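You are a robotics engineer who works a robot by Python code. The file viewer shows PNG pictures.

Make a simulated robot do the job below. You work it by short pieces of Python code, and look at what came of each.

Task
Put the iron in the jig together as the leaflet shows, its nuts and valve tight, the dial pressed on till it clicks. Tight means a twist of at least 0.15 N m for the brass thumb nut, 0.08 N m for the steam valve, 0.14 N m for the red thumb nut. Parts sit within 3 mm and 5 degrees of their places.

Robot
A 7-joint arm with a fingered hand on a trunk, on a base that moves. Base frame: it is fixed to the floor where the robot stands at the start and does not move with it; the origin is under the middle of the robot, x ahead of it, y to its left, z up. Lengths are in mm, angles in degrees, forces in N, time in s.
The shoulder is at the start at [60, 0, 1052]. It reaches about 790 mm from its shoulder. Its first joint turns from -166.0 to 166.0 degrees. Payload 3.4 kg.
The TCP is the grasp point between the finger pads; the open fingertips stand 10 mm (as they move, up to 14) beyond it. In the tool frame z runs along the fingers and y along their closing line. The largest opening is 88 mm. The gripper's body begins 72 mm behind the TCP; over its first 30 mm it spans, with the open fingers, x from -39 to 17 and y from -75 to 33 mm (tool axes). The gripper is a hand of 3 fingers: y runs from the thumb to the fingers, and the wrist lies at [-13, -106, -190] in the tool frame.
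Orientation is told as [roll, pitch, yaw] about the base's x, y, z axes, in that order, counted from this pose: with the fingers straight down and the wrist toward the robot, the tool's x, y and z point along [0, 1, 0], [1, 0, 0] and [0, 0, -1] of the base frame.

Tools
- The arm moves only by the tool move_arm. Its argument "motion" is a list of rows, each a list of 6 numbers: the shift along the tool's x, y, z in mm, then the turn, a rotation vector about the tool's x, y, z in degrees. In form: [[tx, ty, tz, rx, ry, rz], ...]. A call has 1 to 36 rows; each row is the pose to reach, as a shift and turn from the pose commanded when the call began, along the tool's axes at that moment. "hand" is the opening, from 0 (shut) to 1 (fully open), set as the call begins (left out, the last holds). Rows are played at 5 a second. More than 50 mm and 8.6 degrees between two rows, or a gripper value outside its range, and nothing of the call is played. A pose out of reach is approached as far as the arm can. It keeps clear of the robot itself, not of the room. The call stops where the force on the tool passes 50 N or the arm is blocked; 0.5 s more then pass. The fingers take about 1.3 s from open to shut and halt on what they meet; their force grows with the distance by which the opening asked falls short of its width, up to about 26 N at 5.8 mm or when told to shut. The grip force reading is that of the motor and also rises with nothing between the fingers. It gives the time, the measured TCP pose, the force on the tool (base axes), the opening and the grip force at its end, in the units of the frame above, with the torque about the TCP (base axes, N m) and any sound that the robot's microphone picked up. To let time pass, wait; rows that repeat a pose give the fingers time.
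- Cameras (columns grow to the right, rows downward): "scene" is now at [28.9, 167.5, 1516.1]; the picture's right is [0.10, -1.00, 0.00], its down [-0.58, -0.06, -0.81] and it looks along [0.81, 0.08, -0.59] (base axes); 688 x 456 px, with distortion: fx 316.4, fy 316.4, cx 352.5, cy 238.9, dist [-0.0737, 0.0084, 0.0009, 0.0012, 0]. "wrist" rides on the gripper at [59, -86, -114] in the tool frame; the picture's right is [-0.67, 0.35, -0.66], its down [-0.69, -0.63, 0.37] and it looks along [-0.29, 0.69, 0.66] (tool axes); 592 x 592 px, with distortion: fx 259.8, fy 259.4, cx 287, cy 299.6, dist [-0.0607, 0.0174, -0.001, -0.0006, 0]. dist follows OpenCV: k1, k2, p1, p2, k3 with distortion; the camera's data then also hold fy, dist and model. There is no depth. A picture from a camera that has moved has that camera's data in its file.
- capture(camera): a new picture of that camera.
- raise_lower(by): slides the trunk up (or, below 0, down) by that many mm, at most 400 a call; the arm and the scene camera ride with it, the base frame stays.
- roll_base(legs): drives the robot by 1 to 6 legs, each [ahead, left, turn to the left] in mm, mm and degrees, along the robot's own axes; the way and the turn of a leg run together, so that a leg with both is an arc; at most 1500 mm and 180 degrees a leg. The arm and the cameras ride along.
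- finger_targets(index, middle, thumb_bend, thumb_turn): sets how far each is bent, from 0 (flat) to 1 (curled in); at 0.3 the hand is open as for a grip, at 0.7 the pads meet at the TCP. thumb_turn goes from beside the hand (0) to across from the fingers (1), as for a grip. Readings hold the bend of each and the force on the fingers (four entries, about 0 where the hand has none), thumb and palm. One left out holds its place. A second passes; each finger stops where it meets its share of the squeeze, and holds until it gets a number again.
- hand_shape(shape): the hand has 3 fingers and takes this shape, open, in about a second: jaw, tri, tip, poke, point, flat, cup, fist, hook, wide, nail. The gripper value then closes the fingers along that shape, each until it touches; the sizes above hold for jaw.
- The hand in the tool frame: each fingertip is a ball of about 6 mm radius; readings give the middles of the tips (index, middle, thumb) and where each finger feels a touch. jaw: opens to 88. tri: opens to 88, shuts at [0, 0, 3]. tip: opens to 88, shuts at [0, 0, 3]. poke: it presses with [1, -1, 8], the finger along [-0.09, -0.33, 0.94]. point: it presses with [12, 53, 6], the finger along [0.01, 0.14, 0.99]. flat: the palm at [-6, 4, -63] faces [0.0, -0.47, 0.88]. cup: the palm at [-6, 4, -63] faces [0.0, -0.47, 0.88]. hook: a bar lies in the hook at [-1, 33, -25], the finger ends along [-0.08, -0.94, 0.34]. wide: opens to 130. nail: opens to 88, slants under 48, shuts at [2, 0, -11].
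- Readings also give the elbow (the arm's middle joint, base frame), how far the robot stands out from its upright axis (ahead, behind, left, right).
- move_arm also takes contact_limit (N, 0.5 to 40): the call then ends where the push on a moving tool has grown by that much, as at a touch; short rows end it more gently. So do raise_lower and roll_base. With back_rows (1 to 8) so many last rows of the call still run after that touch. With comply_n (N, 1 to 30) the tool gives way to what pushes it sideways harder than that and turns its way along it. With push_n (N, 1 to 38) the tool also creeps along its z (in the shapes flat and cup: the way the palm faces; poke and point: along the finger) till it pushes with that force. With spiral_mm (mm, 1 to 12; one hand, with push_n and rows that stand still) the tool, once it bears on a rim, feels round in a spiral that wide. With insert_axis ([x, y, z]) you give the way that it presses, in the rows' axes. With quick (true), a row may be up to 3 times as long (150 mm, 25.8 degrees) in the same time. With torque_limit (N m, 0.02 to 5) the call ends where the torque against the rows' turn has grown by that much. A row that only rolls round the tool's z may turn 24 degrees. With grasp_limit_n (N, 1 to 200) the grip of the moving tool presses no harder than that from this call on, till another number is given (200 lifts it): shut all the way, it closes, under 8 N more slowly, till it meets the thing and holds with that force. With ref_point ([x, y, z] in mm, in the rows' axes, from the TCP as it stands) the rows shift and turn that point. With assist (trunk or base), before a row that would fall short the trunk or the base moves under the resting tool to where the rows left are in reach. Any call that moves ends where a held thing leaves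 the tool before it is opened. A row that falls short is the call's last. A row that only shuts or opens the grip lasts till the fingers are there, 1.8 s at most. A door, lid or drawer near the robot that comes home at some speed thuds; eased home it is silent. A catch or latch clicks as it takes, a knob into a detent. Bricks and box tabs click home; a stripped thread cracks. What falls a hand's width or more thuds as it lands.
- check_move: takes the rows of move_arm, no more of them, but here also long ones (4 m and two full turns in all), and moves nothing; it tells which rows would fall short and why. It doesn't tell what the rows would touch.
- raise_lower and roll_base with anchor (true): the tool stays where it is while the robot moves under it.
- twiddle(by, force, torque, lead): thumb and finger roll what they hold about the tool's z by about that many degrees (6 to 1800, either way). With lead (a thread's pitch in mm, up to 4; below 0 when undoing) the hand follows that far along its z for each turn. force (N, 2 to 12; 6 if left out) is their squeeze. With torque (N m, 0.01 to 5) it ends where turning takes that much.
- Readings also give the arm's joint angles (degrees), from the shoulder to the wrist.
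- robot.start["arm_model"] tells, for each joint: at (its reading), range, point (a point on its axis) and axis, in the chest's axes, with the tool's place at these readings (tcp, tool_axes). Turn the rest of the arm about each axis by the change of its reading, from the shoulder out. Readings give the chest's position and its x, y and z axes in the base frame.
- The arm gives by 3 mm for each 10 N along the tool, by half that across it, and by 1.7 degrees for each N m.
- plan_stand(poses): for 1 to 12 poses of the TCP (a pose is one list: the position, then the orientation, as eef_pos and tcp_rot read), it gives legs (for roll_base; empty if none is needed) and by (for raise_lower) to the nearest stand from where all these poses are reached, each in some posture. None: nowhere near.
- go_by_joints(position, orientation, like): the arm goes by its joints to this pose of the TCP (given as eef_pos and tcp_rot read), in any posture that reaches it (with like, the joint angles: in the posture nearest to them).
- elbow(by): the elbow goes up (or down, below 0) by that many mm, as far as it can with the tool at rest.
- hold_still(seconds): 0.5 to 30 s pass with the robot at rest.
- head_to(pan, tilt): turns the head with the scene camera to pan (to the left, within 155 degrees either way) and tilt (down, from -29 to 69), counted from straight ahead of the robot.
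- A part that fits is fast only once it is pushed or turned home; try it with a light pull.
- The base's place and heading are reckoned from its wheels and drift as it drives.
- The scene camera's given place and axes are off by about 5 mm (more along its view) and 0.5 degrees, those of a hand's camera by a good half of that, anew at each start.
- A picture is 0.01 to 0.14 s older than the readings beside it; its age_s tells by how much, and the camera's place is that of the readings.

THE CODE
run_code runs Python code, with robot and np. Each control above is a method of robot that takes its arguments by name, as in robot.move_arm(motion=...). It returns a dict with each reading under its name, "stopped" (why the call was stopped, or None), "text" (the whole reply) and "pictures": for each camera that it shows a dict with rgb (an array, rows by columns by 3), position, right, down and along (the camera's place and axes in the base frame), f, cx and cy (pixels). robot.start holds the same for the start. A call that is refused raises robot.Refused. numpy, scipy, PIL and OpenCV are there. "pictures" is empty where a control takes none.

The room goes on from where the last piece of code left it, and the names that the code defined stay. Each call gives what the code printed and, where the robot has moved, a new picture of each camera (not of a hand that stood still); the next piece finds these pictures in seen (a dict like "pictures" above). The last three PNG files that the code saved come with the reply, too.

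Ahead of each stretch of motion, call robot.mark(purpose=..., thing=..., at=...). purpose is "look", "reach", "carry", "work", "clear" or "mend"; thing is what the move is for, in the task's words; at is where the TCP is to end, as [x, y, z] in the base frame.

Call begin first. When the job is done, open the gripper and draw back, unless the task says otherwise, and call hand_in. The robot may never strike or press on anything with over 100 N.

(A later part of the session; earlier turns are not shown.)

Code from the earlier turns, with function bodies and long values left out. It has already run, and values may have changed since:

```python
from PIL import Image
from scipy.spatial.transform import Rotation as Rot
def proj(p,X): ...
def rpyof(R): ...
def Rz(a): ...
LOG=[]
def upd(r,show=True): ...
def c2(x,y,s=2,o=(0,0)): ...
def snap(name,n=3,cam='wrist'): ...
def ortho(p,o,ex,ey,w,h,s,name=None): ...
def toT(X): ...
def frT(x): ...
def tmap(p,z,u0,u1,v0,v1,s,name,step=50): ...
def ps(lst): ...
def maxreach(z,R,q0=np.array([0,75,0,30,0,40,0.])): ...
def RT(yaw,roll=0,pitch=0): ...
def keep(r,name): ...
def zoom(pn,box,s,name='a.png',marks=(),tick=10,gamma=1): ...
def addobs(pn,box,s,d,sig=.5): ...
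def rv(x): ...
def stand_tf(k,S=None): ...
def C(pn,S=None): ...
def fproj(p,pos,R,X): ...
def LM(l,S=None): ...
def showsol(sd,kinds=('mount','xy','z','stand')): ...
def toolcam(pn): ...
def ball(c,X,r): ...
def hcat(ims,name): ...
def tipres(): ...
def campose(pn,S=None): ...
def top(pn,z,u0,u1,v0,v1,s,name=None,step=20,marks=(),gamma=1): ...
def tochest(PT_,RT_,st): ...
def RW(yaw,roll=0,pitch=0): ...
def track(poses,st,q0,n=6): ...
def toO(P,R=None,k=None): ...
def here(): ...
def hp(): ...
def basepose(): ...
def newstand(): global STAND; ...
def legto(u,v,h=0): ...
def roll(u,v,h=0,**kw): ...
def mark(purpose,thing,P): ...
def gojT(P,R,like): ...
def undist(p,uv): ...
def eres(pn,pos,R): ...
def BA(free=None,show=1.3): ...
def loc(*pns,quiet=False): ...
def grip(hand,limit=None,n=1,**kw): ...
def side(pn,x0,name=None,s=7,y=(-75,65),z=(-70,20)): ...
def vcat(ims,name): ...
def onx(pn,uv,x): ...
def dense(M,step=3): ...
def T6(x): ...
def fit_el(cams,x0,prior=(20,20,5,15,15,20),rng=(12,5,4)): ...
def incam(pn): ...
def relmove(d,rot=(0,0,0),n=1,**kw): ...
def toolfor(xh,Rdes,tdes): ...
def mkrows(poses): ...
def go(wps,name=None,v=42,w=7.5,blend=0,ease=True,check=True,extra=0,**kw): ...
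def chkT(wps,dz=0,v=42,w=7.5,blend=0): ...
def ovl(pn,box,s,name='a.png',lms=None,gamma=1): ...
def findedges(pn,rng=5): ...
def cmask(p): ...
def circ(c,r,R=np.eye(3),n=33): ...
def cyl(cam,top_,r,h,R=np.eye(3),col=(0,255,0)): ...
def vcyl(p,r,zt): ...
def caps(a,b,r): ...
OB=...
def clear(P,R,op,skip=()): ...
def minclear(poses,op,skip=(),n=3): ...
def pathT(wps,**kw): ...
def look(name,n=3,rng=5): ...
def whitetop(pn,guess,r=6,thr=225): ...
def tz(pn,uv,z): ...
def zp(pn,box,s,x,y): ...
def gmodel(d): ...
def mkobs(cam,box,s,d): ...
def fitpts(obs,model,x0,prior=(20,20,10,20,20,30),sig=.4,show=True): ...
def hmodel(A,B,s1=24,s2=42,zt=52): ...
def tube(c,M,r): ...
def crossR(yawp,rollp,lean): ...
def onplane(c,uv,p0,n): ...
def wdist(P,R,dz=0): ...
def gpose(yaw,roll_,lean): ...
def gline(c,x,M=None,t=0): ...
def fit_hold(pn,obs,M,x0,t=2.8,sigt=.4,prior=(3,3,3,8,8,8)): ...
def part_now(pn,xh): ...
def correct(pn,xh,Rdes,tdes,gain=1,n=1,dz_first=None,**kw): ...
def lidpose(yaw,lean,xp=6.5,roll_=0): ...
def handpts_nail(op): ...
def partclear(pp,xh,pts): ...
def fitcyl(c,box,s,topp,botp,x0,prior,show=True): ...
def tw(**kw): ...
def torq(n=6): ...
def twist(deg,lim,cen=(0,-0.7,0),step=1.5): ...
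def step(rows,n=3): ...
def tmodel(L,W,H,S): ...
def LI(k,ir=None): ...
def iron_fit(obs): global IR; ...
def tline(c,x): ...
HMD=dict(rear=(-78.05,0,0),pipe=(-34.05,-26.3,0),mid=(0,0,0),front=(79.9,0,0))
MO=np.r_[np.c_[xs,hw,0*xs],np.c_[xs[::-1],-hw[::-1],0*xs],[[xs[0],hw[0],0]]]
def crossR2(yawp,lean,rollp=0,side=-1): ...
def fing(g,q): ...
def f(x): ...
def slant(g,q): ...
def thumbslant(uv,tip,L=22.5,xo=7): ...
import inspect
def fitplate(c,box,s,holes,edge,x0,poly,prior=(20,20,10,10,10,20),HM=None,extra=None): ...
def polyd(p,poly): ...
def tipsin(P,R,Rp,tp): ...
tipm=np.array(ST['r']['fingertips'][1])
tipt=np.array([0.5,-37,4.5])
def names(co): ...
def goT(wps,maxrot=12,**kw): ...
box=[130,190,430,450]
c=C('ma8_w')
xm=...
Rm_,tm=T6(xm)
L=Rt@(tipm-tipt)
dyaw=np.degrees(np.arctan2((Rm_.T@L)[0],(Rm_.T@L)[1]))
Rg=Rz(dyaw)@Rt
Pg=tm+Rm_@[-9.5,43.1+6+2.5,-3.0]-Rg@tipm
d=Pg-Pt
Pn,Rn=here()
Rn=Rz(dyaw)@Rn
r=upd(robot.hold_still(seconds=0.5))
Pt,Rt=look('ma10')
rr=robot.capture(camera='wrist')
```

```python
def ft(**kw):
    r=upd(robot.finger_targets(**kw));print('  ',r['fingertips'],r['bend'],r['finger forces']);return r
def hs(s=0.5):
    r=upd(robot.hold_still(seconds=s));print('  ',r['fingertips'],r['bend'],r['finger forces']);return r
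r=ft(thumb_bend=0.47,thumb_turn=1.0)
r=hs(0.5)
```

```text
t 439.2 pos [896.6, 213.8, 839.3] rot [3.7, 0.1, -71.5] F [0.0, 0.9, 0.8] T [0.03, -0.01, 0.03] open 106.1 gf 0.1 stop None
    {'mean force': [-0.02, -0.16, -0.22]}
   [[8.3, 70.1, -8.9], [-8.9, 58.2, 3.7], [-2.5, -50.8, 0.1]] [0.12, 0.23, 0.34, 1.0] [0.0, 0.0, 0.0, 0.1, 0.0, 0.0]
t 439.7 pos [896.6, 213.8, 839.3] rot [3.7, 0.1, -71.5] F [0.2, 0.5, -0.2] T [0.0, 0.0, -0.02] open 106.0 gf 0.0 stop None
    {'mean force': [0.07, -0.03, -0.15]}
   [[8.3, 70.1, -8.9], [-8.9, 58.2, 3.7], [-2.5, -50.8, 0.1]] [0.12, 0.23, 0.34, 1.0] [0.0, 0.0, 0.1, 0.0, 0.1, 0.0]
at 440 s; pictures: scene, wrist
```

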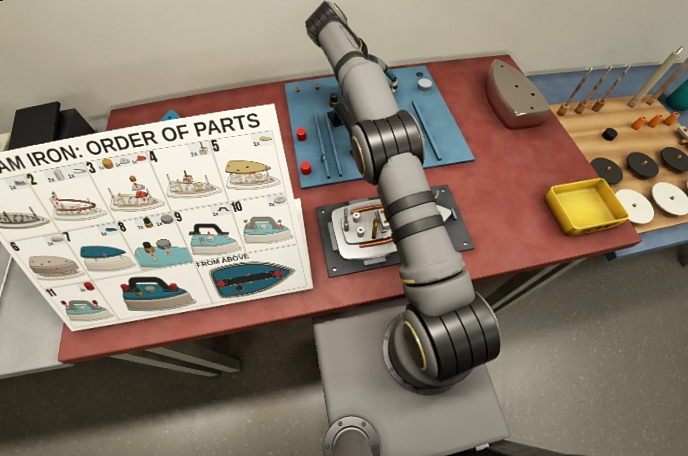

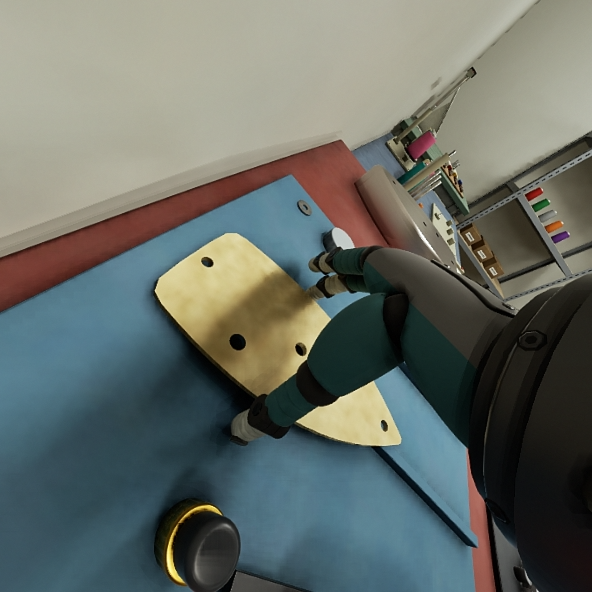

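```python
r=upd(robot.move_arm(motion=[[0,0,-0.6,0,0,0]],grasp_limit_n=12))
r=ft(thumb_bend=0.43,thumb_turn=1.0)
r=hs(0.5)
```

```text
t 440.3 pos [896.6, 213.4, 839.7] rot [3.7, 0.1, -71.5] F [-0.4, -0.9, 0.1] T [0.0, -0.03, 0.01] open 102.4 gf 0.1 stop None
    {"joints allow a turn about the tool's z of": [0.0, -140.0]}
t 441.3 pos [895.5, 214.8, 839.2] rot [3.7, 0.1, -71.5] F [-0.7, 0.3, 0.1] T [0.0, -0.03, 0.01] open 105.3 gf 0.1 stop None
    {'mean force': [0.01, -0.14, 0.12]}
   [[8.3, 70.1, -8.9], [-8.9, 58.2, 3.7], [-2.4, -50.9, 0.5]] [0.12, 0.23, 0.34, 1.0] [0.0, 0.1, 0.1, 0.0, 0.1, 0.1]
t 441.8 pos [895.5, 214.8, 839.2] rot [3.7, 0.1, -71.5] F [-0.4, -0.1, -0.7] T [0.0, -0.01, 0.01] open 104.8 gf 0.1 stop None
    {'mean force': [0.05, 0.02, 0.16]}
   [[8.3, 70.1, -8.9], [-8.9, 58.2, 3.7], [-2.4, -50.9, 0.5]] [0.12, 0.23, 0.1, 1.0] [0.0, 0.0, 0.0, 0.0, 0.0, 0.0]
at 442 s; pictures: scene, wrist
```

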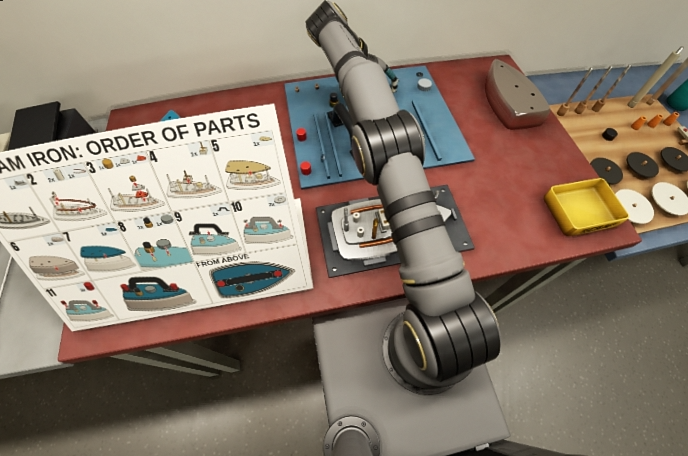

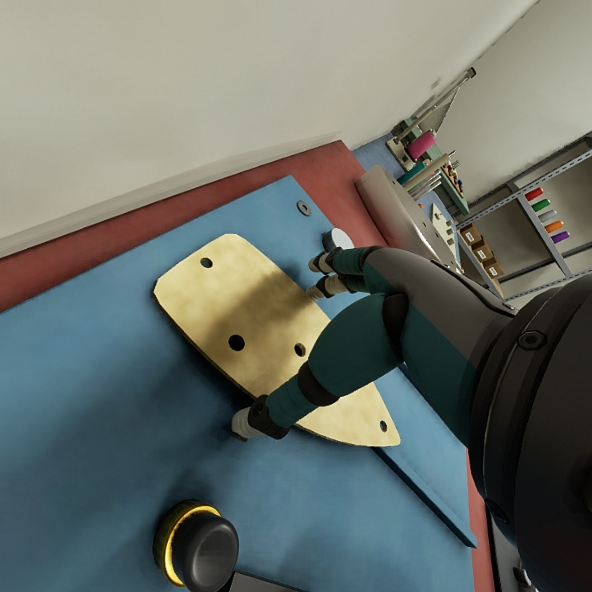

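```python
for i,l in enumerate(LOG):
    if l.get('shape')=='fingers' or (i+1<len(LOG) and LOG[i+1].get('shape')=='fingers'):
        print(i,l['time'],l.get('shape'),l['opening'],l.get('bend'),l['fingertips'],l['finger forces'])
print([m_ for m_ in dir(robot) if not m_.startswith('_')])
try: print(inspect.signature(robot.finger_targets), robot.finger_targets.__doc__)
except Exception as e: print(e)
print(robot.start['text'][:3000])
```

```text
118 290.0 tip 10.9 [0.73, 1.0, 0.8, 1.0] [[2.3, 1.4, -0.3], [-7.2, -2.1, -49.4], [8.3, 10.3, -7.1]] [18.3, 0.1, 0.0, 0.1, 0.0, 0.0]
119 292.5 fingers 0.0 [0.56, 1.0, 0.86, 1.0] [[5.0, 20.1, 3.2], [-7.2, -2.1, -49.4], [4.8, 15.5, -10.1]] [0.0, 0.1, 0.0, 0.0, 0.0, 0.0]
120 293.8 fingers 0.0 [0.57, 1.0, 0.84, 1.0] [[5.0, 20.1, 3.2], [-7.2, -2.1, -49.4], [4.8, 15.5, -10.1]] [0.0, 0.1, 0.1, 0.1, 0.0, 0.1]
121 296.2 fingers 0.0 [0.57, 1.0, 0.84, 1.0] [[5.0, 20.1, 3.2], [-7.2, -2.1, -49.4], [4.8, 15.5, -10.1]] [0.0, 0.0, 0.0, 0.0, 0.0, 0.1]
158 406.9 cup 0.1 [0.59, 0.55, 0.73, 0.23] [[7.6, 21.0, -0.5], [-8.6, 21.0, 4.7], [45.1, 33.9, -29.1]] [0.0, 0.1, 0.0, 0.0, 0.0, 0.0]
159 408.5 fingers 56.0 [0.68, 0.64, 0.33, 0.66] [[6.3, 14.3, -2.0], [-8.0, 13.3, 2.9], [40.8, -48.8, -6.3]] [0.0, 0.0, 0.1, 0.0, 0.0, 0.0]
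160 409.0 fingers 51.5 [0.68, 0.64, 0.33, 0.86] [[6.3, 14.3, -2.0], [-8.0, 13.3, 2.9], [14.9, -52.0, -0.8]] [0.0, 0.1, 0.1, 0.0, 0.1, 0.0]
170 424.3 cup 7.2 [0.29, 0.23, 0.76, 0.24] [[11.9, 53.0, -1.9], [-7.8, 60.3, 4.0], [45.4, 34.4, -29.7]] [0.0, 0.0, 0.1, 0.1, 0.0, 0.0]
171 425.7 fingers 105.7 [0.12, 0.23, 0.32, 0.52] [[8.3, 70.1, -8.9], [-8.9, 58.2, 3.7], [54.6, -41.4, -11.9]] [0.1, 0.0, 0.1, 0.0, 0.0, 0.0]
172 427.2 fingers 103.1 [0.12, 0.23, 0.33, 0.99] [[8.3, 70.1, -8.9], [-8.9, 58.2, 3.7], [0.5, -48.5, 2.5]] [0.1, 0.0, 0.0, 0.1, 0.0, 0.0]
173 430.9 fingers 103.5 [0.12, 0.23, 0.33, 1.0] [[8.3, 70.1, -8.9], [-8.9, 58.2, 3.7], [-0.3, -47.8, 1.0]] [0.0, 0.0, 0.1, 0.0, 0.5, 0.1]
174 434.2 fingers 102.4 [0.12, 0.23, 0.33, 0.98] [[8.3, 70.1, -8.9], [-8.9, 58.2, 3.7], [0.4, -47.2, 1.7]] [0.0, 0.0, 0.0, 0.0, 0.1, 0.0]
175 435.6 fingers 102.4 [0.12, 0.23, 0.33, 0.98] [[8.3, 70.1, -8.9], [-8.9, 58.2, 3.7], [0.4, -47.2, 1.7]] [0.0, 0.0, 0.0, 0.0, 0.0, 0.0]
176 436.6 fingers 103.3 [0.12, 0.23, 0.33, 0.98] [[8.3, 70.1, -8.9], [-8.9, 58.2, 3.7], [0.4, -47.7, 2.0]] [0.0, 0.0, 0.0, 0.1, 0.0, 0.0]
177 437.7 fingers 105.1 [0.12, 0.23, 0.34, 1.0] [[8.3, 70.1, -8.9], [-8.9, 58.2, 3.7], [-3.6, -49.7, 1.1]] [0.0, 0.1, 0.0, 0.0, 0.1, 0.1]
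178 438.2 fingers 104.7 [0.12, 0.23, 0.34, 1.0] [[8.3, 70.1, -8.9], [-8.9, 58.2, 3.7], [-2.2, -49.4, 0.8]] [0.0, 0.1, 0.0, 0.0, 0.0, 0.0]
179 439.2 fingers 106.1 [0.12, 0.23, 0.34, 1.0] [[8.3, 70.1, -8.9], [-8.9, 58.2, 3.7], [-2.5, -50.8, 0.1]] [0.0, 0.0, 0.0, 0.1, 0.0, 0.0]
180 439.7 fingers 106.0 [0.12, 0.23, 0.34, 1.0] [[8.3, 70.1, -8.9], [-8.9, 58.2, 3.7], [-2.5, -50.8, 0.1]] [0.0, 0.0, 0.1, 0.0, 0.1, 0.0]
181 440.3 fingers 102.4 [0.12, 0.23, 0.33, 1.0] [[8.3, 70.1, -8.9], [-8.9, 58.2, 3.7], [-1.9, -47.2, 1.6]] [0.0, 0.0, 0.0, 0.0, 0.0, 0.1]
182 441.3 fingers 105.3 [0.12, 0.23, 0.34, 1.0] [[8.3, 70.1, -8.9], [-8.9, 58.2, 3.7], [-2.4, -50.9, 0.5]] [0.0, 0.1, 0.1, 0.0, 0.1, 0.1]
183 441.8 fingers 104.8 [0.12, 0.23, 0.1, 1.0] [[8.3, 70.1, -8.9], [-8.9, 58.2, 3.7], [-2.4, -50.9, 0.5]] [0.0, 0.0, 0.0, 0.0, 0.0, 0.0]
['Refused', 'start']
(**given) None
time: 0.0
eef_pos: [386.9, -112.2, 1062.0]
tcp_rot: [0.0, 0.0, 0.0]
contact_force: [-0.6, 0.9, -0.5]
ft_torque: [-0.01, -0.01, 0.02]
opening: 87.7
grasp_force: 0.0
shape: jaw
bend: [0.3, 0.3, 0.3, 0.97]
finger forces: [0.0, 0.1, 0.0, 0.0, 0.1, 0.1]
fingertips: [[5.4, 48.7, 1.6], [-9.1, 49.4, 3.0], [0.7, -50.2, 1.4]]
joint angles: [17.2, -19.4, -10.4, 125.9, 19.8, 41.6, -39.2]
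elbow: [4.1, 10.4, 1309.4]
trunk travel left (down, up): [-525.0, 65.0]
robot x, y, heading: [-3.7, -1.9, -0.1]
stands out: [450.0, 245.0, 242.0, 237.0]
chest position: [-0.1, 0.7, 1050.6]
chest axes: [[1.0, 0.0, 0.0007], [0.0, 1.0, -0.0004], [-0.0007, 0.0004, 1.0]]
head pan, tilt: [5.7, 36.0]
at 442 s; pictures: none, as the robot has not moved
```

```python
r=hs(1.5)
```

```text
t 443.3 pos [895.5, 214.8, 839.2] rot [3.7, 0.1, -71.5] F [0.1, 0.1, 0.5] T [0.02, -0.01, 0.01] open 104.8 gf 0.1 stop None
    {'mean force': [-0.12, -0.05, -0.01]}
   [[8.3, 70.1, -8.9], [-8.9, 58.2, 3.7], [-2.4, -50.9, 0.5]] [0.12, 0.23, 0.1, 1.0] [0.1, 0.0, 0.0, 0.1, 0.0, 0.0]
at 443 s; pictures: scene, wrist
```

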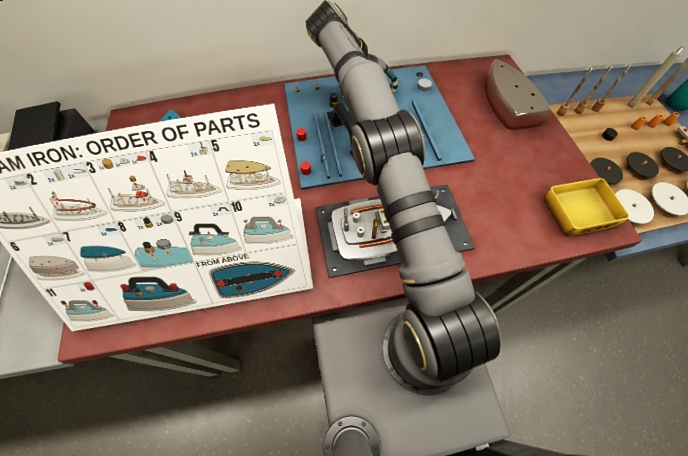

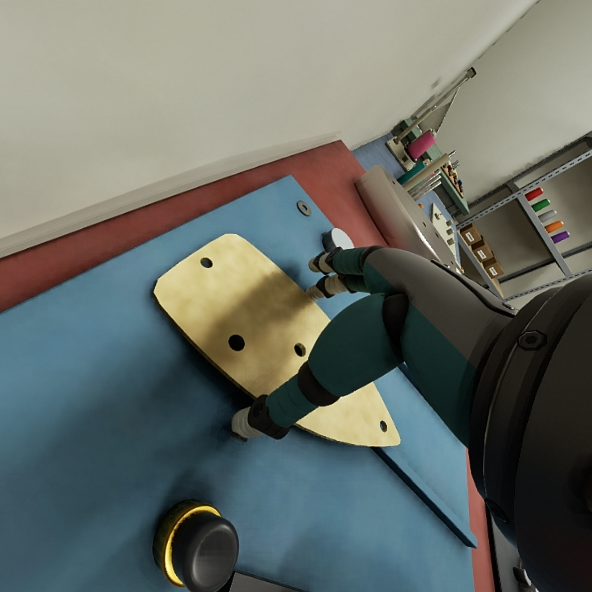

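```python
r=ft(thumb_bend=0.7)
r=hs(0.5)
```

```text
t 444.7 pos [895.3, 214.9, 839.4] rot [3.7, 0.1, -71.5] F [0.3, 0.0, 0.2] T [0.0, 0.0, 0.01] open 83.2 gf 6.2 stop None
    {'mean force': [-0.04, 0.11, -0.1], 'touch': [None, [-7.5, 62.9, -1.0], [-4.3, -22.6, 4.1]]}
   [[8.3, 70.1, -8.9], [-7.9, 67.1, 0.5], [-3.9, -28.2, 5.2]] [0.12, 0.18, 0.33, 1.0] [0.0, 5.6, 0.0, 0.0, 6.1, 0.0]
t 445.2 pos [895.3, 214.9, 839.5] rot [3.7, 0.1, -71.5] F [-0.6, 0.5, -0.4] T [0.0, 0.01, -0.01] open 81.8 gf 7.5 stop None
    {'mean force': [-0.52, 0.39, 0.42], 'touch': [None, [-7.9, 64.1, -1.2], [-1.3, -20.7, 3.7]]}
   [[8.3, 70.1, -8.9], [-8.2, 68.5, -0.6], [-1.6, -25.8, 4.7]] [0.12, 0.17, 0.33, 1.0] [0.0, 6.3, 0.0, 0.0, 7.2, 0.0]
at 445 s; pictures: scene, wrist
```

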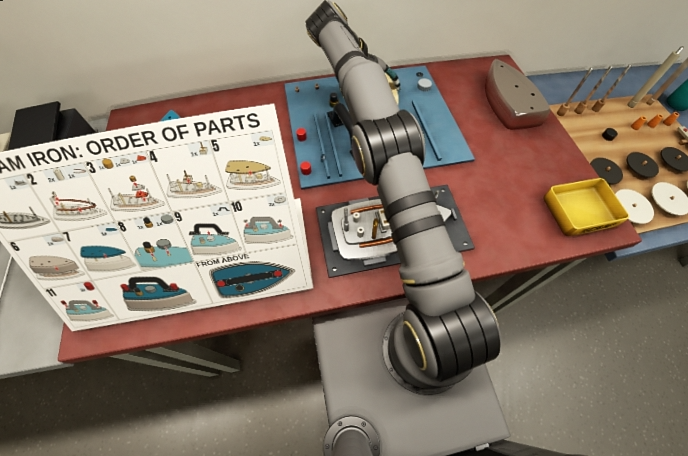

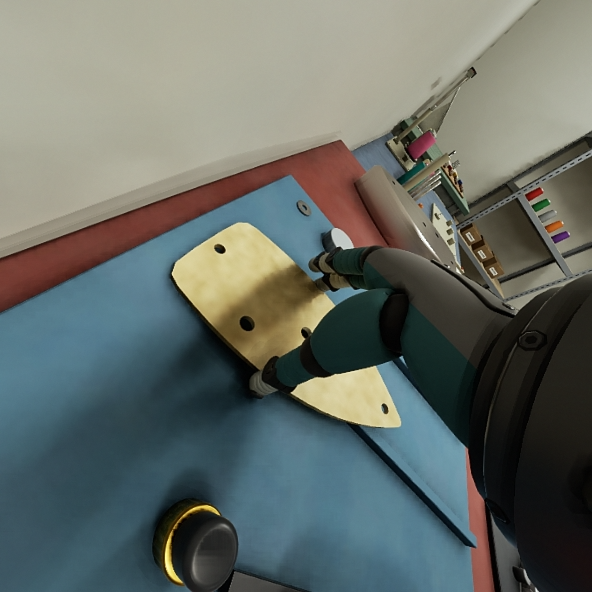

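```python
r=upd(robot.move_arm(motion=[[0]*6]*3,grasp_limit_n=4));print(r['fingertips'],r['bend'],r['finger forces'])
r=hs(0.5)
Pt,Rt=look('ma11');zoom('ma11_w',[140,190,420,450],4,'a.png')
```

```text
t 446.9 pos [895.4, 215.0, 839.5] rot [3.7, 0.1, -71.5] F [0.3, -0.2, 0.5] T [0.06, 0.02, -0.03] open 82.7 gf 4.2 stop None
    {'mean force': [-0.51, 0.24, 0.72], 'touch': [None, [-7.7, 65.0, -1.4], [-3.2, -21.0, 4.8]], "joints allow a turn about the tool's z of": [0.0, -140.0]}
[[8.7, 69.8, -9.8], [-8.5, 69.1, 0.1], [-3.5, -24.9, 5.6]] [0.12, 0.16, 0.32, 1.0] [0.1, 4.1, 0.0, 0.1, 5.0, 0.0]
t 447.4 pos [895.4, 214.8, 839.4] rot [3.7, 0.1, -71.5] F [0.0, 0.2, 0.4] T [0.03, 0.0, -0.03] open 82.9 gf 5.0 stop None
    {'mean force': [0.24, 0.66, 0.76], 'touch': [None, [-7.6, 63.8, -0.9], [-2.9, -20.9, 4.1]]}
   [[8.7, 69.8, -9.8], [-8.5, 68.9, -0.3], [-1.9, -26.3, 5.5]] [0.12, 0.16, 0.33, 1.0] [0.0, 4.5, 0.0, 0.1, 5.0, 0.0]
  cam says [ 494.71 -107.92  839.81] [  3.68   0.15 -82.87] ['pBC', 'mBC', 'mCD', 'mDA']
at 447 s; pictures: scene, wrist, a.png
```

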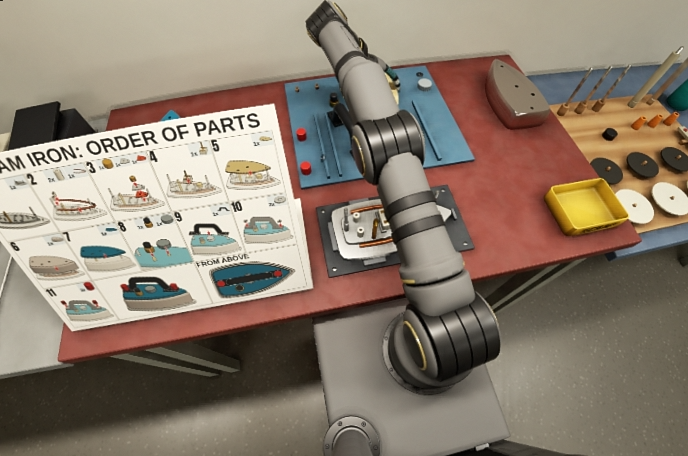

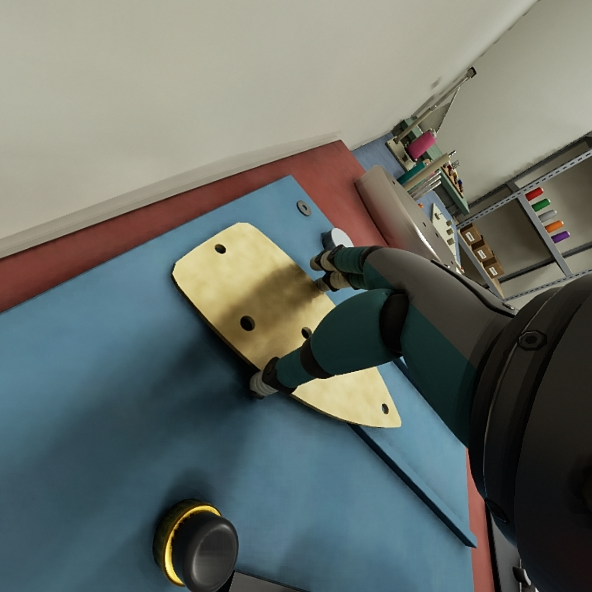

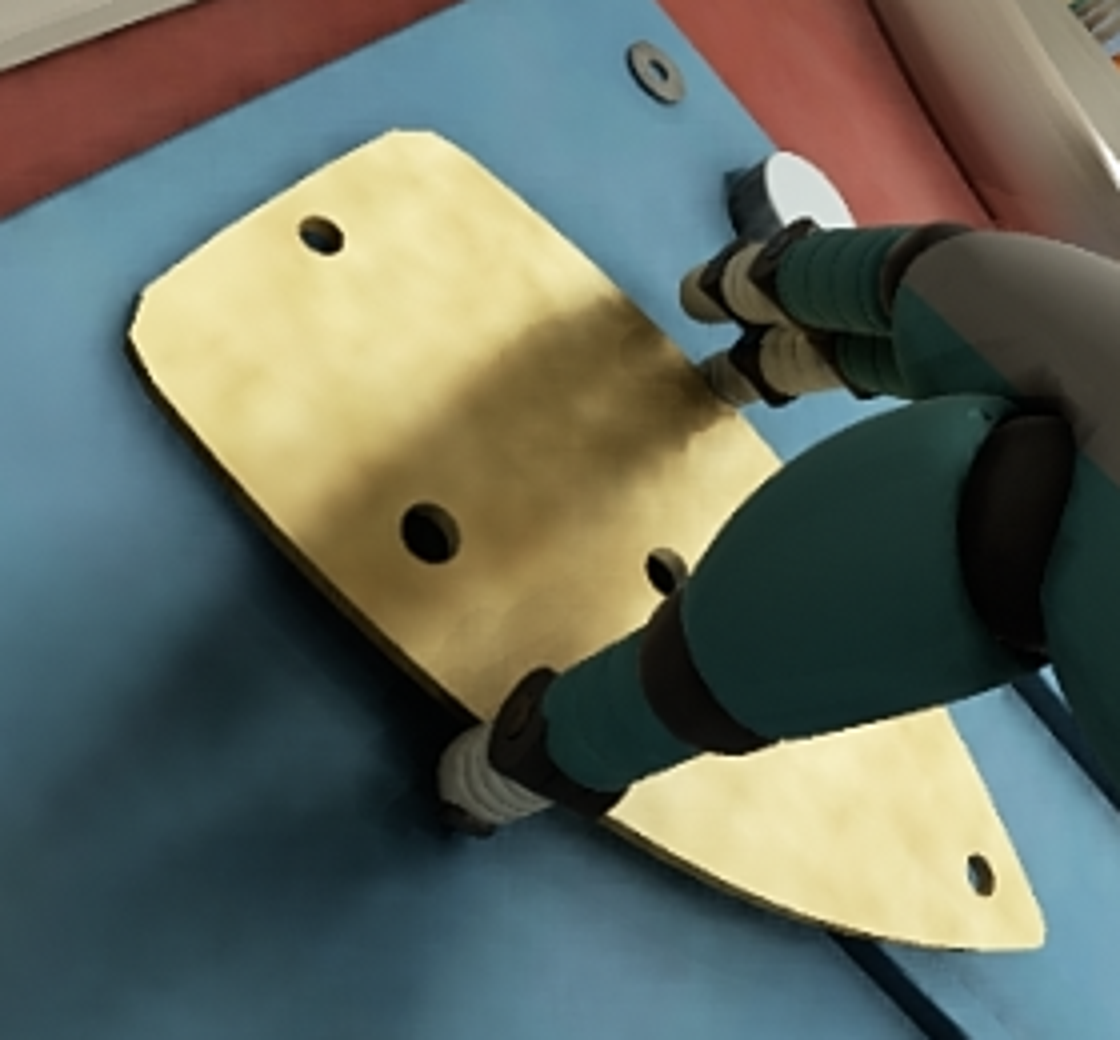

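```python
box=[140,190,420,450];ct_=toolcam('ma11_w')
for nm,uv in (('tip',(480,780)),('ip',(545,740)),('mcp',(700,680))): print(nm,onplane(ct_,np.array(c2(*uv,4,box)),np.array([-2.5,0,0]),np.array([1.,0,0])).round(1))
Pt,Rt=incam('ma11_w');x0=np.r_[Rt.T@(tm+[0,-12,1]-Pt),Rot.from_matrix(Rt.T@Rm_).as_euler('xyz',degrees=True)]
xh0=fitplate(ct_,box,4,{'rear':(321,235),'pipe':(429,533),'mid':(667,571),'front':(980,875)},[(410,130),(520,205),(620,295),(770,452),(133,315),(950,950),(1045,935),(985,785)],x0,MO,prior=(8,8,5,8,8,8))
mark('carry','mica shield',[125.7,-45,880])
r=relmove([0,0,12],n=5,extra=2);print(r['fingertips'],r['finger forces'])
snap('ma12',2);zoom('ma12_w',box,4,'a.png',[(proj(ct_,np.array(list(HMD.values()),float)@T6(xh0)[0].T+T6(xh0)[1]),(0,255,0))])
```

```text
tip [ -2.5 -25.8   5.9]
ip [ -2.5 -21.5  -5.6]
mcp [ -2.5 -18.5 -32.7]
plate [ -13.07   20.64   -0.89 -177.69    7.89 -173.48] res [-1.1  0.2  0.6 -0.8 -0.2  1.1 -0.   0.2  0.7 -1.1 -0.8 -0.3 -0.   1.1 -0.2  0.7] sd [0.18 0.33 0.31 0.6  0.23 0.26]
t 448.9 pos [896.3, 214.5, 852.0] rot [3.7, 0.1, -71.5] F [0.6, -0.3, -1.1] T [0.02, -0.04, -0.01] open 82.8 gf 3.9 stop None
    {'mean force': [-0.13, 0.22, -0.12], 'touch': [None, [-8.2, 64.0, -1.3], [-3.3, -20.5, 3.3]], "joints allow a turn about the tool's z of": [0.0, -140.0]}
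  T: [ 494.2 -108.8  852. ] yaw -82.9 roll 3.7 pitch 0.1 q [-8, 62, -4, 30, -34, 85, 92] chest z 921.8
[[8.7, 69.8, -9.8], [-8.5, 68.9, -0.3], [-2.6, -25.6, 5.3]] [0.1, 4.5, 0.0, 0.1, 4.8, 0.1]
at 449 s; pictures: scene, wrist, a.png
```

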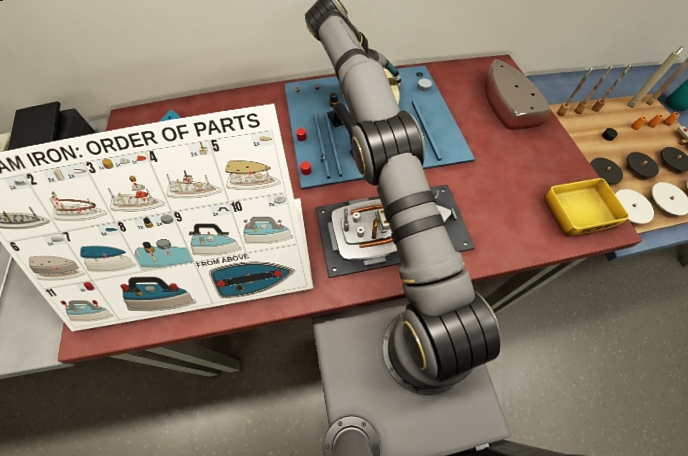

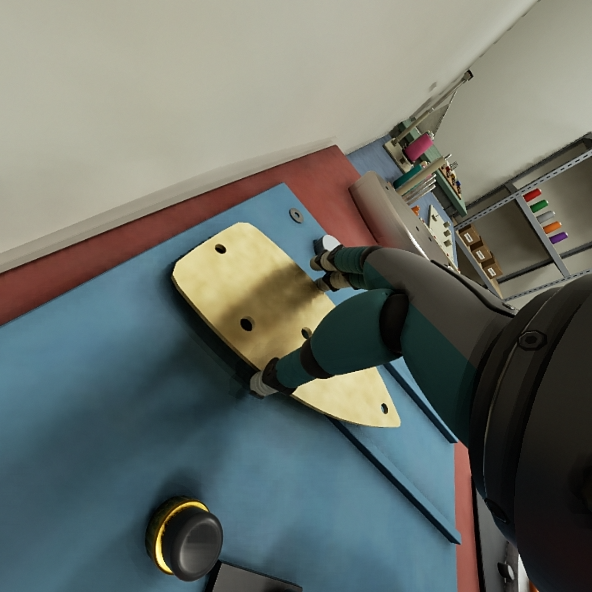

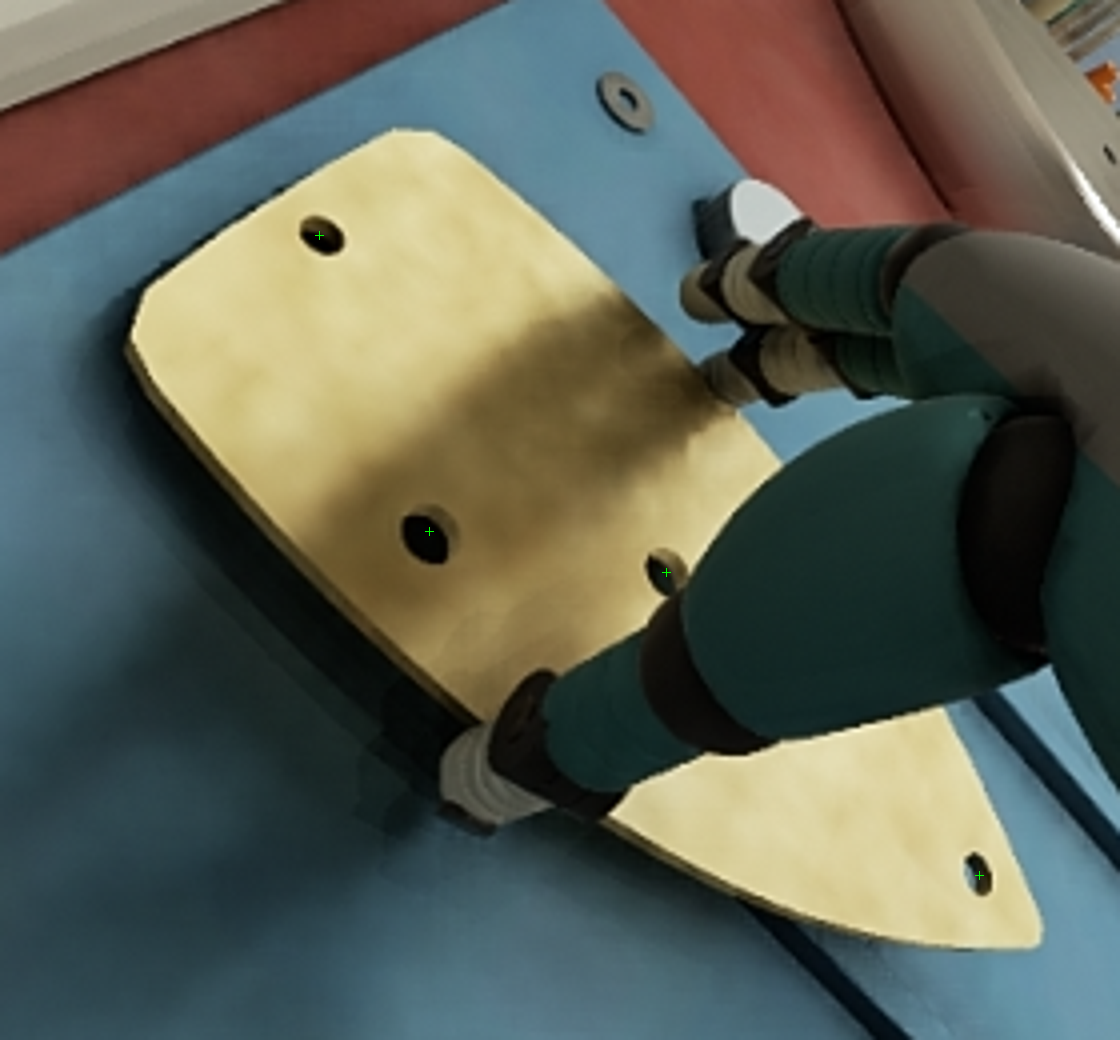

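```python
xh=fitplate(ct_,box,4,{'rear':(322,235),'pipe':(429,535),'mid':(667,572),'front':(978,875)},[(410,129),(520,205),(620,295),(770,452),(133,318),(950,949),(1043,935),(984,785)],xh0,MO,prior=(3,3,2,3,3,3))
def plateyaw(): d_=LI('fs:stud')-LI('rs:stud');return np.degrees(np.arctan2(d_[1],d_[0]))
def platepose(z):
    a_=plateyaw();Rd_=Rz(a_);mid=(LI('fs:stud')+LI('rs:stud'))/2;t_=mid-Rd_@[(79.9-78.05)/2,0,0];t_[2]=z;return Rd_,t_
Rd,td=platepose(940);Pd,Rtd=toolfor(xh,Rd,td);print(td,plateyaw(),Pd,rpyof(Rtd))
Pn,Rn=here()
bt=np.array([-295,-80.]);db=bt-basepose()[:2]
W3=(Pd-np.r_[db,0]+[0,0,8],Rtd)
wp=[(Pn+[-8,-3,28],RW(-80,3.7,0)),(np.array([425,-112,932.]),RW(-50,5,0)),W3]
pp=pathT(wp,v=25,w=5,blend=25);print(len(pp),chkT(wp,v=25,w=5,blend=25),partclear(pp,xh,MO),minclear(pp,100,skip=('mica',)),[round(wdist(*p_)) for p_ in pp[::3]])
```

```text
plate [ -13.23   20.65   -0.74 -177.41    7.62 -173.62] res [-1.4  0.5  0.8 -1.1 -0.2  1.   0.1  0.2  0.7 -1.5 -1.  -0.4 -0.1  0.7  0.   0.8] sd [0.19 0.36 0.33 0.66 0.25 0.28]
[125.66 -52.6  940.  ] -88.47807591094114 [103.44 -42.33 941.7 ] [7.86 1.73 7.85]
20 every row is in reach [('handle', 26.3), ('h3', 26.3), ('mica', 27.2), ('h2', 42.0)] [('valve', 23.7), ('handle', 27.0), ('h2', 27.1)] [565, 523, 471, 422, 391, 357, 331]
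at 449 s; pictures: scene, wrist
```

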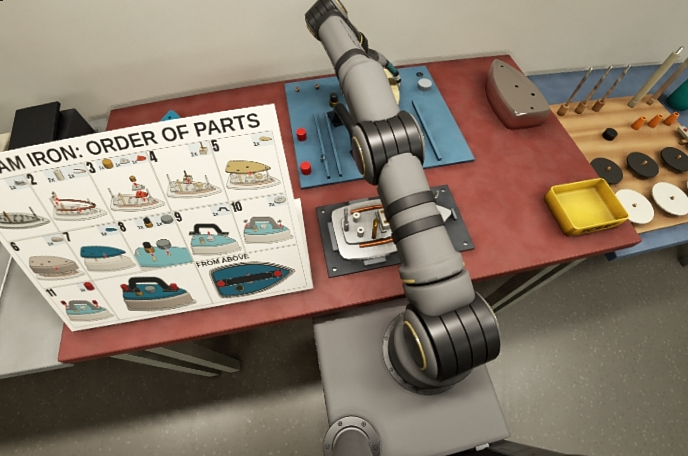

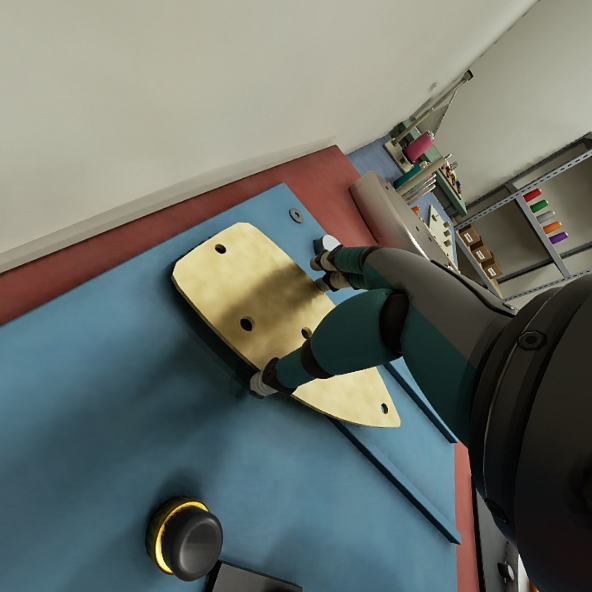

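```python
OB.pop('mica',None)
r=goT(wp,maxrot=100,v=25,w=5,blend=25);print(r['fingertips'],r['finger forces'],r.get('touch'))
snap('ma13',2);zoom('ma13_w',box,4,'a.png',[(proj(ct_,np.array(list(HMD.values()),float)@T6(xh)[0].T+T6(xh)[1]),(0,255,0))])
```

```text
t 453.4 pos [633.7, 233.3, 948.8] rot [8.2, 1.6, 19.6] F [0.2, 0.3, -1.3] T [0.03, 0.03, -0.01] open 82.7 gf 4.4 stop None
    {'touch': [None, [-8.4, 64.9, -0.4], [-3.2, -21.2, 3.5]], "joints allow a turn about the tool's z of": [140.0, -130.0]}
  T: [240.4 -38.6 948.8] yaw 8.2 roll 8.2 pitch 1.6 q [-4, -22, -7, 125, 15, 44, -16] chest z 922.0
[[8.7, 69.8, -9.8], [-8.5, 68.9, -0.3], [-2.6, -25.6, 5.3]] [0.0, 4.6, 0.1, 0.1, 4.6, 0.1] [None, [-8.4, 64.9, -0.4], [-3.2, -21.2, 3.5]]
at 453 s; pictures: scene, wrist, a.png
```

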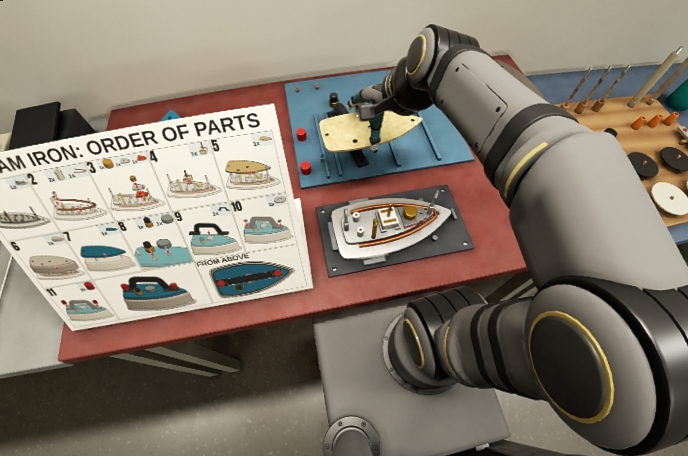

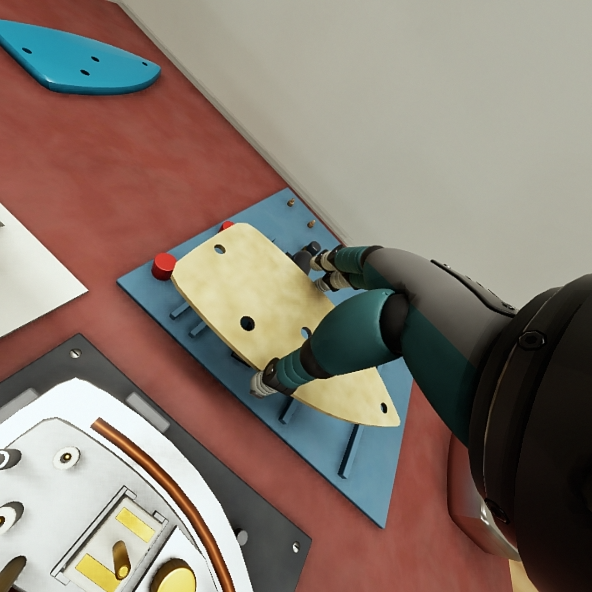

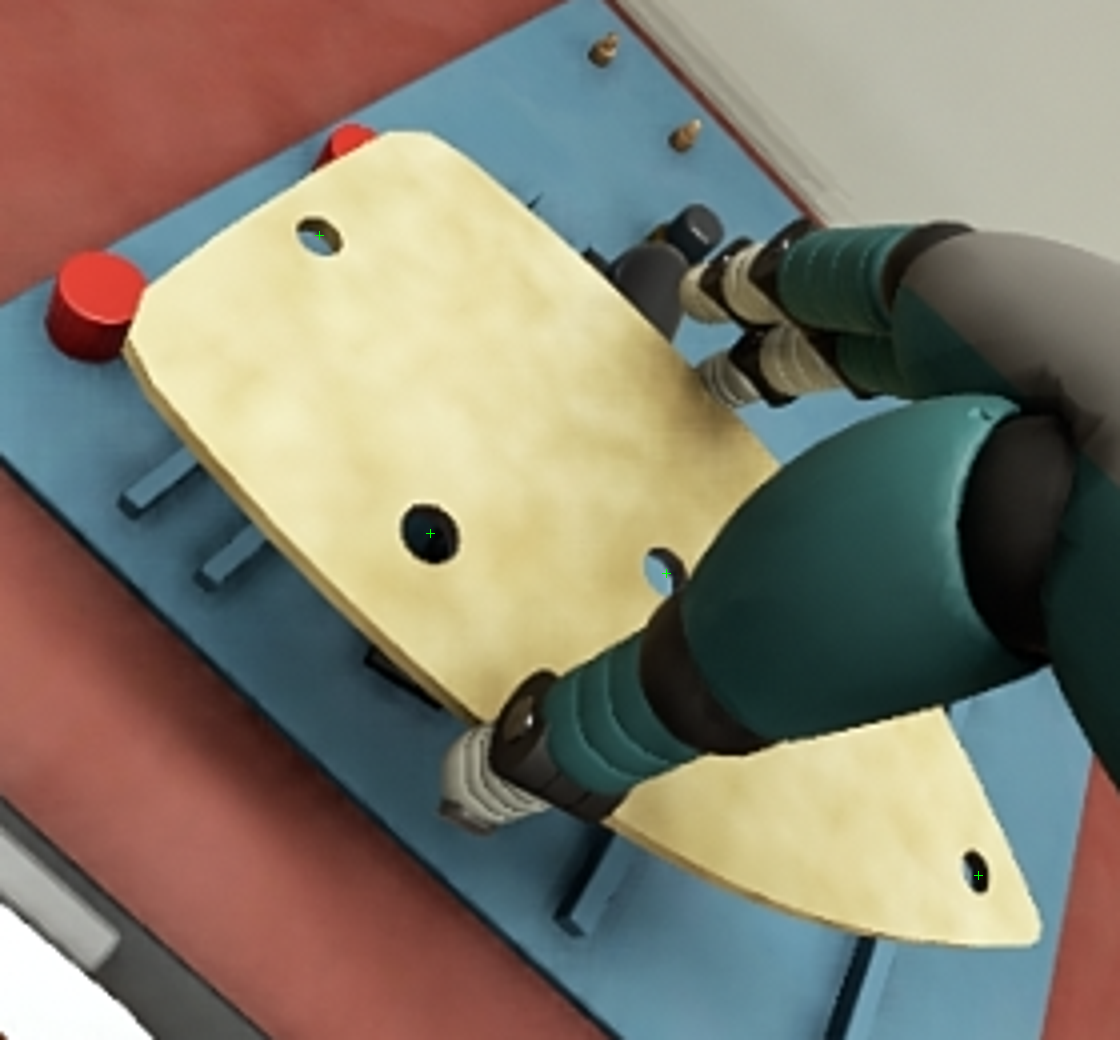

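```python
snap('ma13',3,'scene')
r=roll(-295,-80,0);print(r['fingertips'],r['finger forces'],r.get('touch'))
snap('ma14',3);snap('ma14',3,'scene');loc('ma14_w','ma14_s');hp()
c=C('ma14_w')
zoom('ma14_w',[60,180,460,560],3,'a.png',[(proj(c,np.array([LI('rs:stud'),LI('fs:stud'),LI('pipe:pipe')])),(255,0,0)),(proj(ct_,np.array(list(HMD.values()),float)@T6(xh)[0].T+T6(xh)[1]),(0,255,0))])
part_now('ma14_w',xh)
```

```text
t 455.0 pos [496.7, 196.6, 949.9] rot [8.1, 1.5, 19.4] F [0.2, 0.5, -0.5] T [0.01, 0.0, 0.0] open 82.7 gf 4.2 stop None
    {'touch': [None, [-8.0, 64.5, 0.4], [-2.8, -20.7, 3.7]]}
  base [-300.6  -82.3   -0.3]
  T: [ 98.9 -47.6 949.9] yaw 8.0 roll 8.1 pitch 1.5 q [-4, -22, -7, 125, 15, 44, -16] chest z 923.2
[[8.7, 69.8, -9.8], [-8.5, 68.9, -0.3], [-2.6, -25.6, 5.3]] [0.1, 4.5, 0.1, 0.0, 4.5, 0.1] [None, [-8.0, 64.5, 0.4], [-2.8, -20.7, 3.7]]
loc [('ma14_w', ['pAB', 'pCD', 'pDA', 'mAB', 'mCD'], array([ 0.04, -0.04, -0.84,  0.03,  0.03, -0.  ])), ('ma14_s', ['pAB', 'pBC', 'pCD', 'pDA', 'mAB', 'mCD', 'mDA'], array([-0.1 ,  0.1 ,  0.03,  0.01,  0.  ,  0.02]))] [(('stand', 8), array([-1.06,  1.9 , -0.57]), array([0.59, 0.87, 0.1 ]))]
  T: [102.5 -48.  949.9] yaw 7.9 roll 8.1 pitch 1.5 q [-4, -22, -7, 125, 15, 44, -16] chest z 923.2
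  part at [124.65 -57.79 948.3 ] rpy [  0.24   0.25 -88.41]
at 455 s; pictures: scene, wrist, a.png
```

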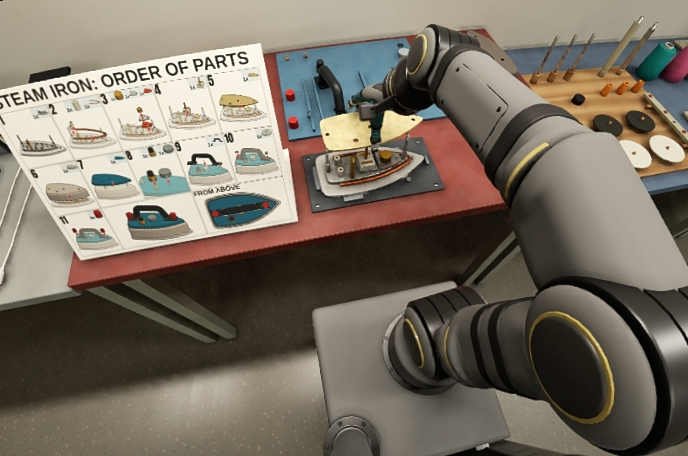

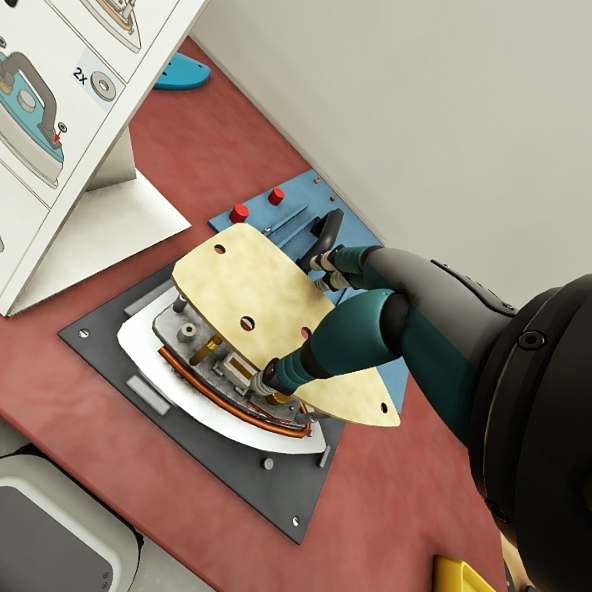

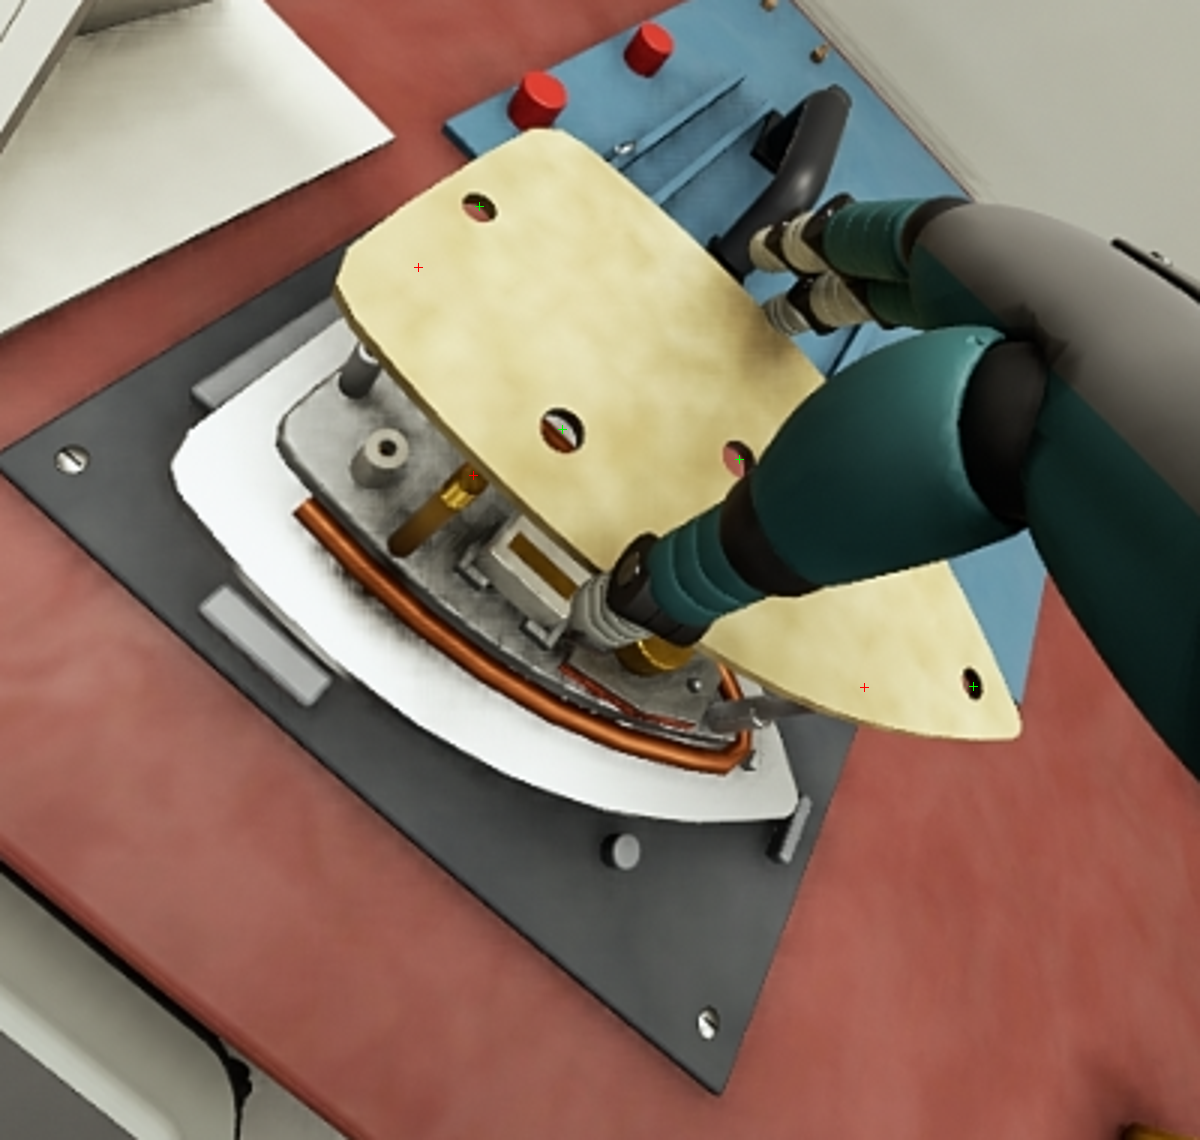

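```python
look('ma13b',1) if False else None
findedges('ma13_w',5);BA(lambda k:k==('noise','ma13_w'))
c=C('ma13_w');L3=np.array([LI('rs:stud'),LI('fs:stud'),LI('pipe:pipe'),[125.66,-52.6,902.3]])
zoom('ma13_w',[0,420,220,592],5,'b.png',[(proj(c,L3),(255,0,0))])
Rd,td=platepose(920.4)
d,rot=correct('ma14_w',xh,Rd,td)
Pn,Rn=here();Rn=Rot.from_rotvec(rot,degrees=True).as_matrix()@Rn
r=goT([(Pn+d+[0,0,10],Rn),(Pn+d,Rn)],v=12,contact_limit=2,extra=1)
look('ma15');part_now('ma15_w',xh);c=C('ma15_w')
Hh=np.array(list(HMD.values()),float)
def holesview(pn,xh,name='a.png',half=22,s=7,keys=('rear','pipe','mid','front'),gamma=1):
    c=C(pn);ct_=toolcam(pn);Rh,th=T6(xh);ims=[]
    tops={'rear':(LI('rs:stud'),3),'front':(LI('fs:stud'),3),'pipe':(LI('pipe:pipe'),4),'mid':(np.r_[platepose(0)[1][:2],902.3],3)}
    for k in keys:
        uv=proj(ct_,Rh@np.array(HMD[k],float)+th)[0];a=np.linspace(0,2*np.pi,25);p_,r_=tops[k]
        ring=p_+r_*np.c_[np.cos(a),np.sin(a),0*a]
        ims.append(zoom(pn,[uv[0]-half,uv[1]-half,uv[0]+half,uv[1]+half],s,None,[(uv,(0,255,0)),(proj(c,ring),(255,0,0),'l')],gamma=gamma))
    W_=sum(i.width for i in ims);o=Image.new('RGB',(W_,ims[0].height));x=0
    for i in ims: o.paste(i,(x,0));x+=i.width
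    o.save(name)
holesview('ma15_w',xh)
```

```text
corr [  1.04   5.23 -27.86] [-0.26  0.23 -0.07]
t 456.6 pos [497.8, 201.7, 920.5] rot [8.1, 1.5, 19.4] F [-0.2, -0.3, 0.6] T [0.02, 0.02, -0.06] open 82.7 gf 3.6 stop None
    {'touch': [None, [-8.2, 65.2, 0.1], [-3.6, -20.7, 3.5]], "joints allow a turn about the tool's z of": [160.0, -160.0]}
  T: [104.6 -43.2 920.5] yaw 7.9 roll 8.1 pitch 1.5 q [-5, -20, -8, 129, 16, 38, -18] chest z 923.2
  cam says [104.33 -42.24 921.31] [8.09 1.56 7.94] ['pAB', 'pCD', 'pDA', 'mAB', 'mCD', 'mDA']
  part at [126.57 -52.47 919.62] rpy [  0.14   0.24 -88.39]
at 457 s; pictures: scene, wrist, b.png, a.png
```

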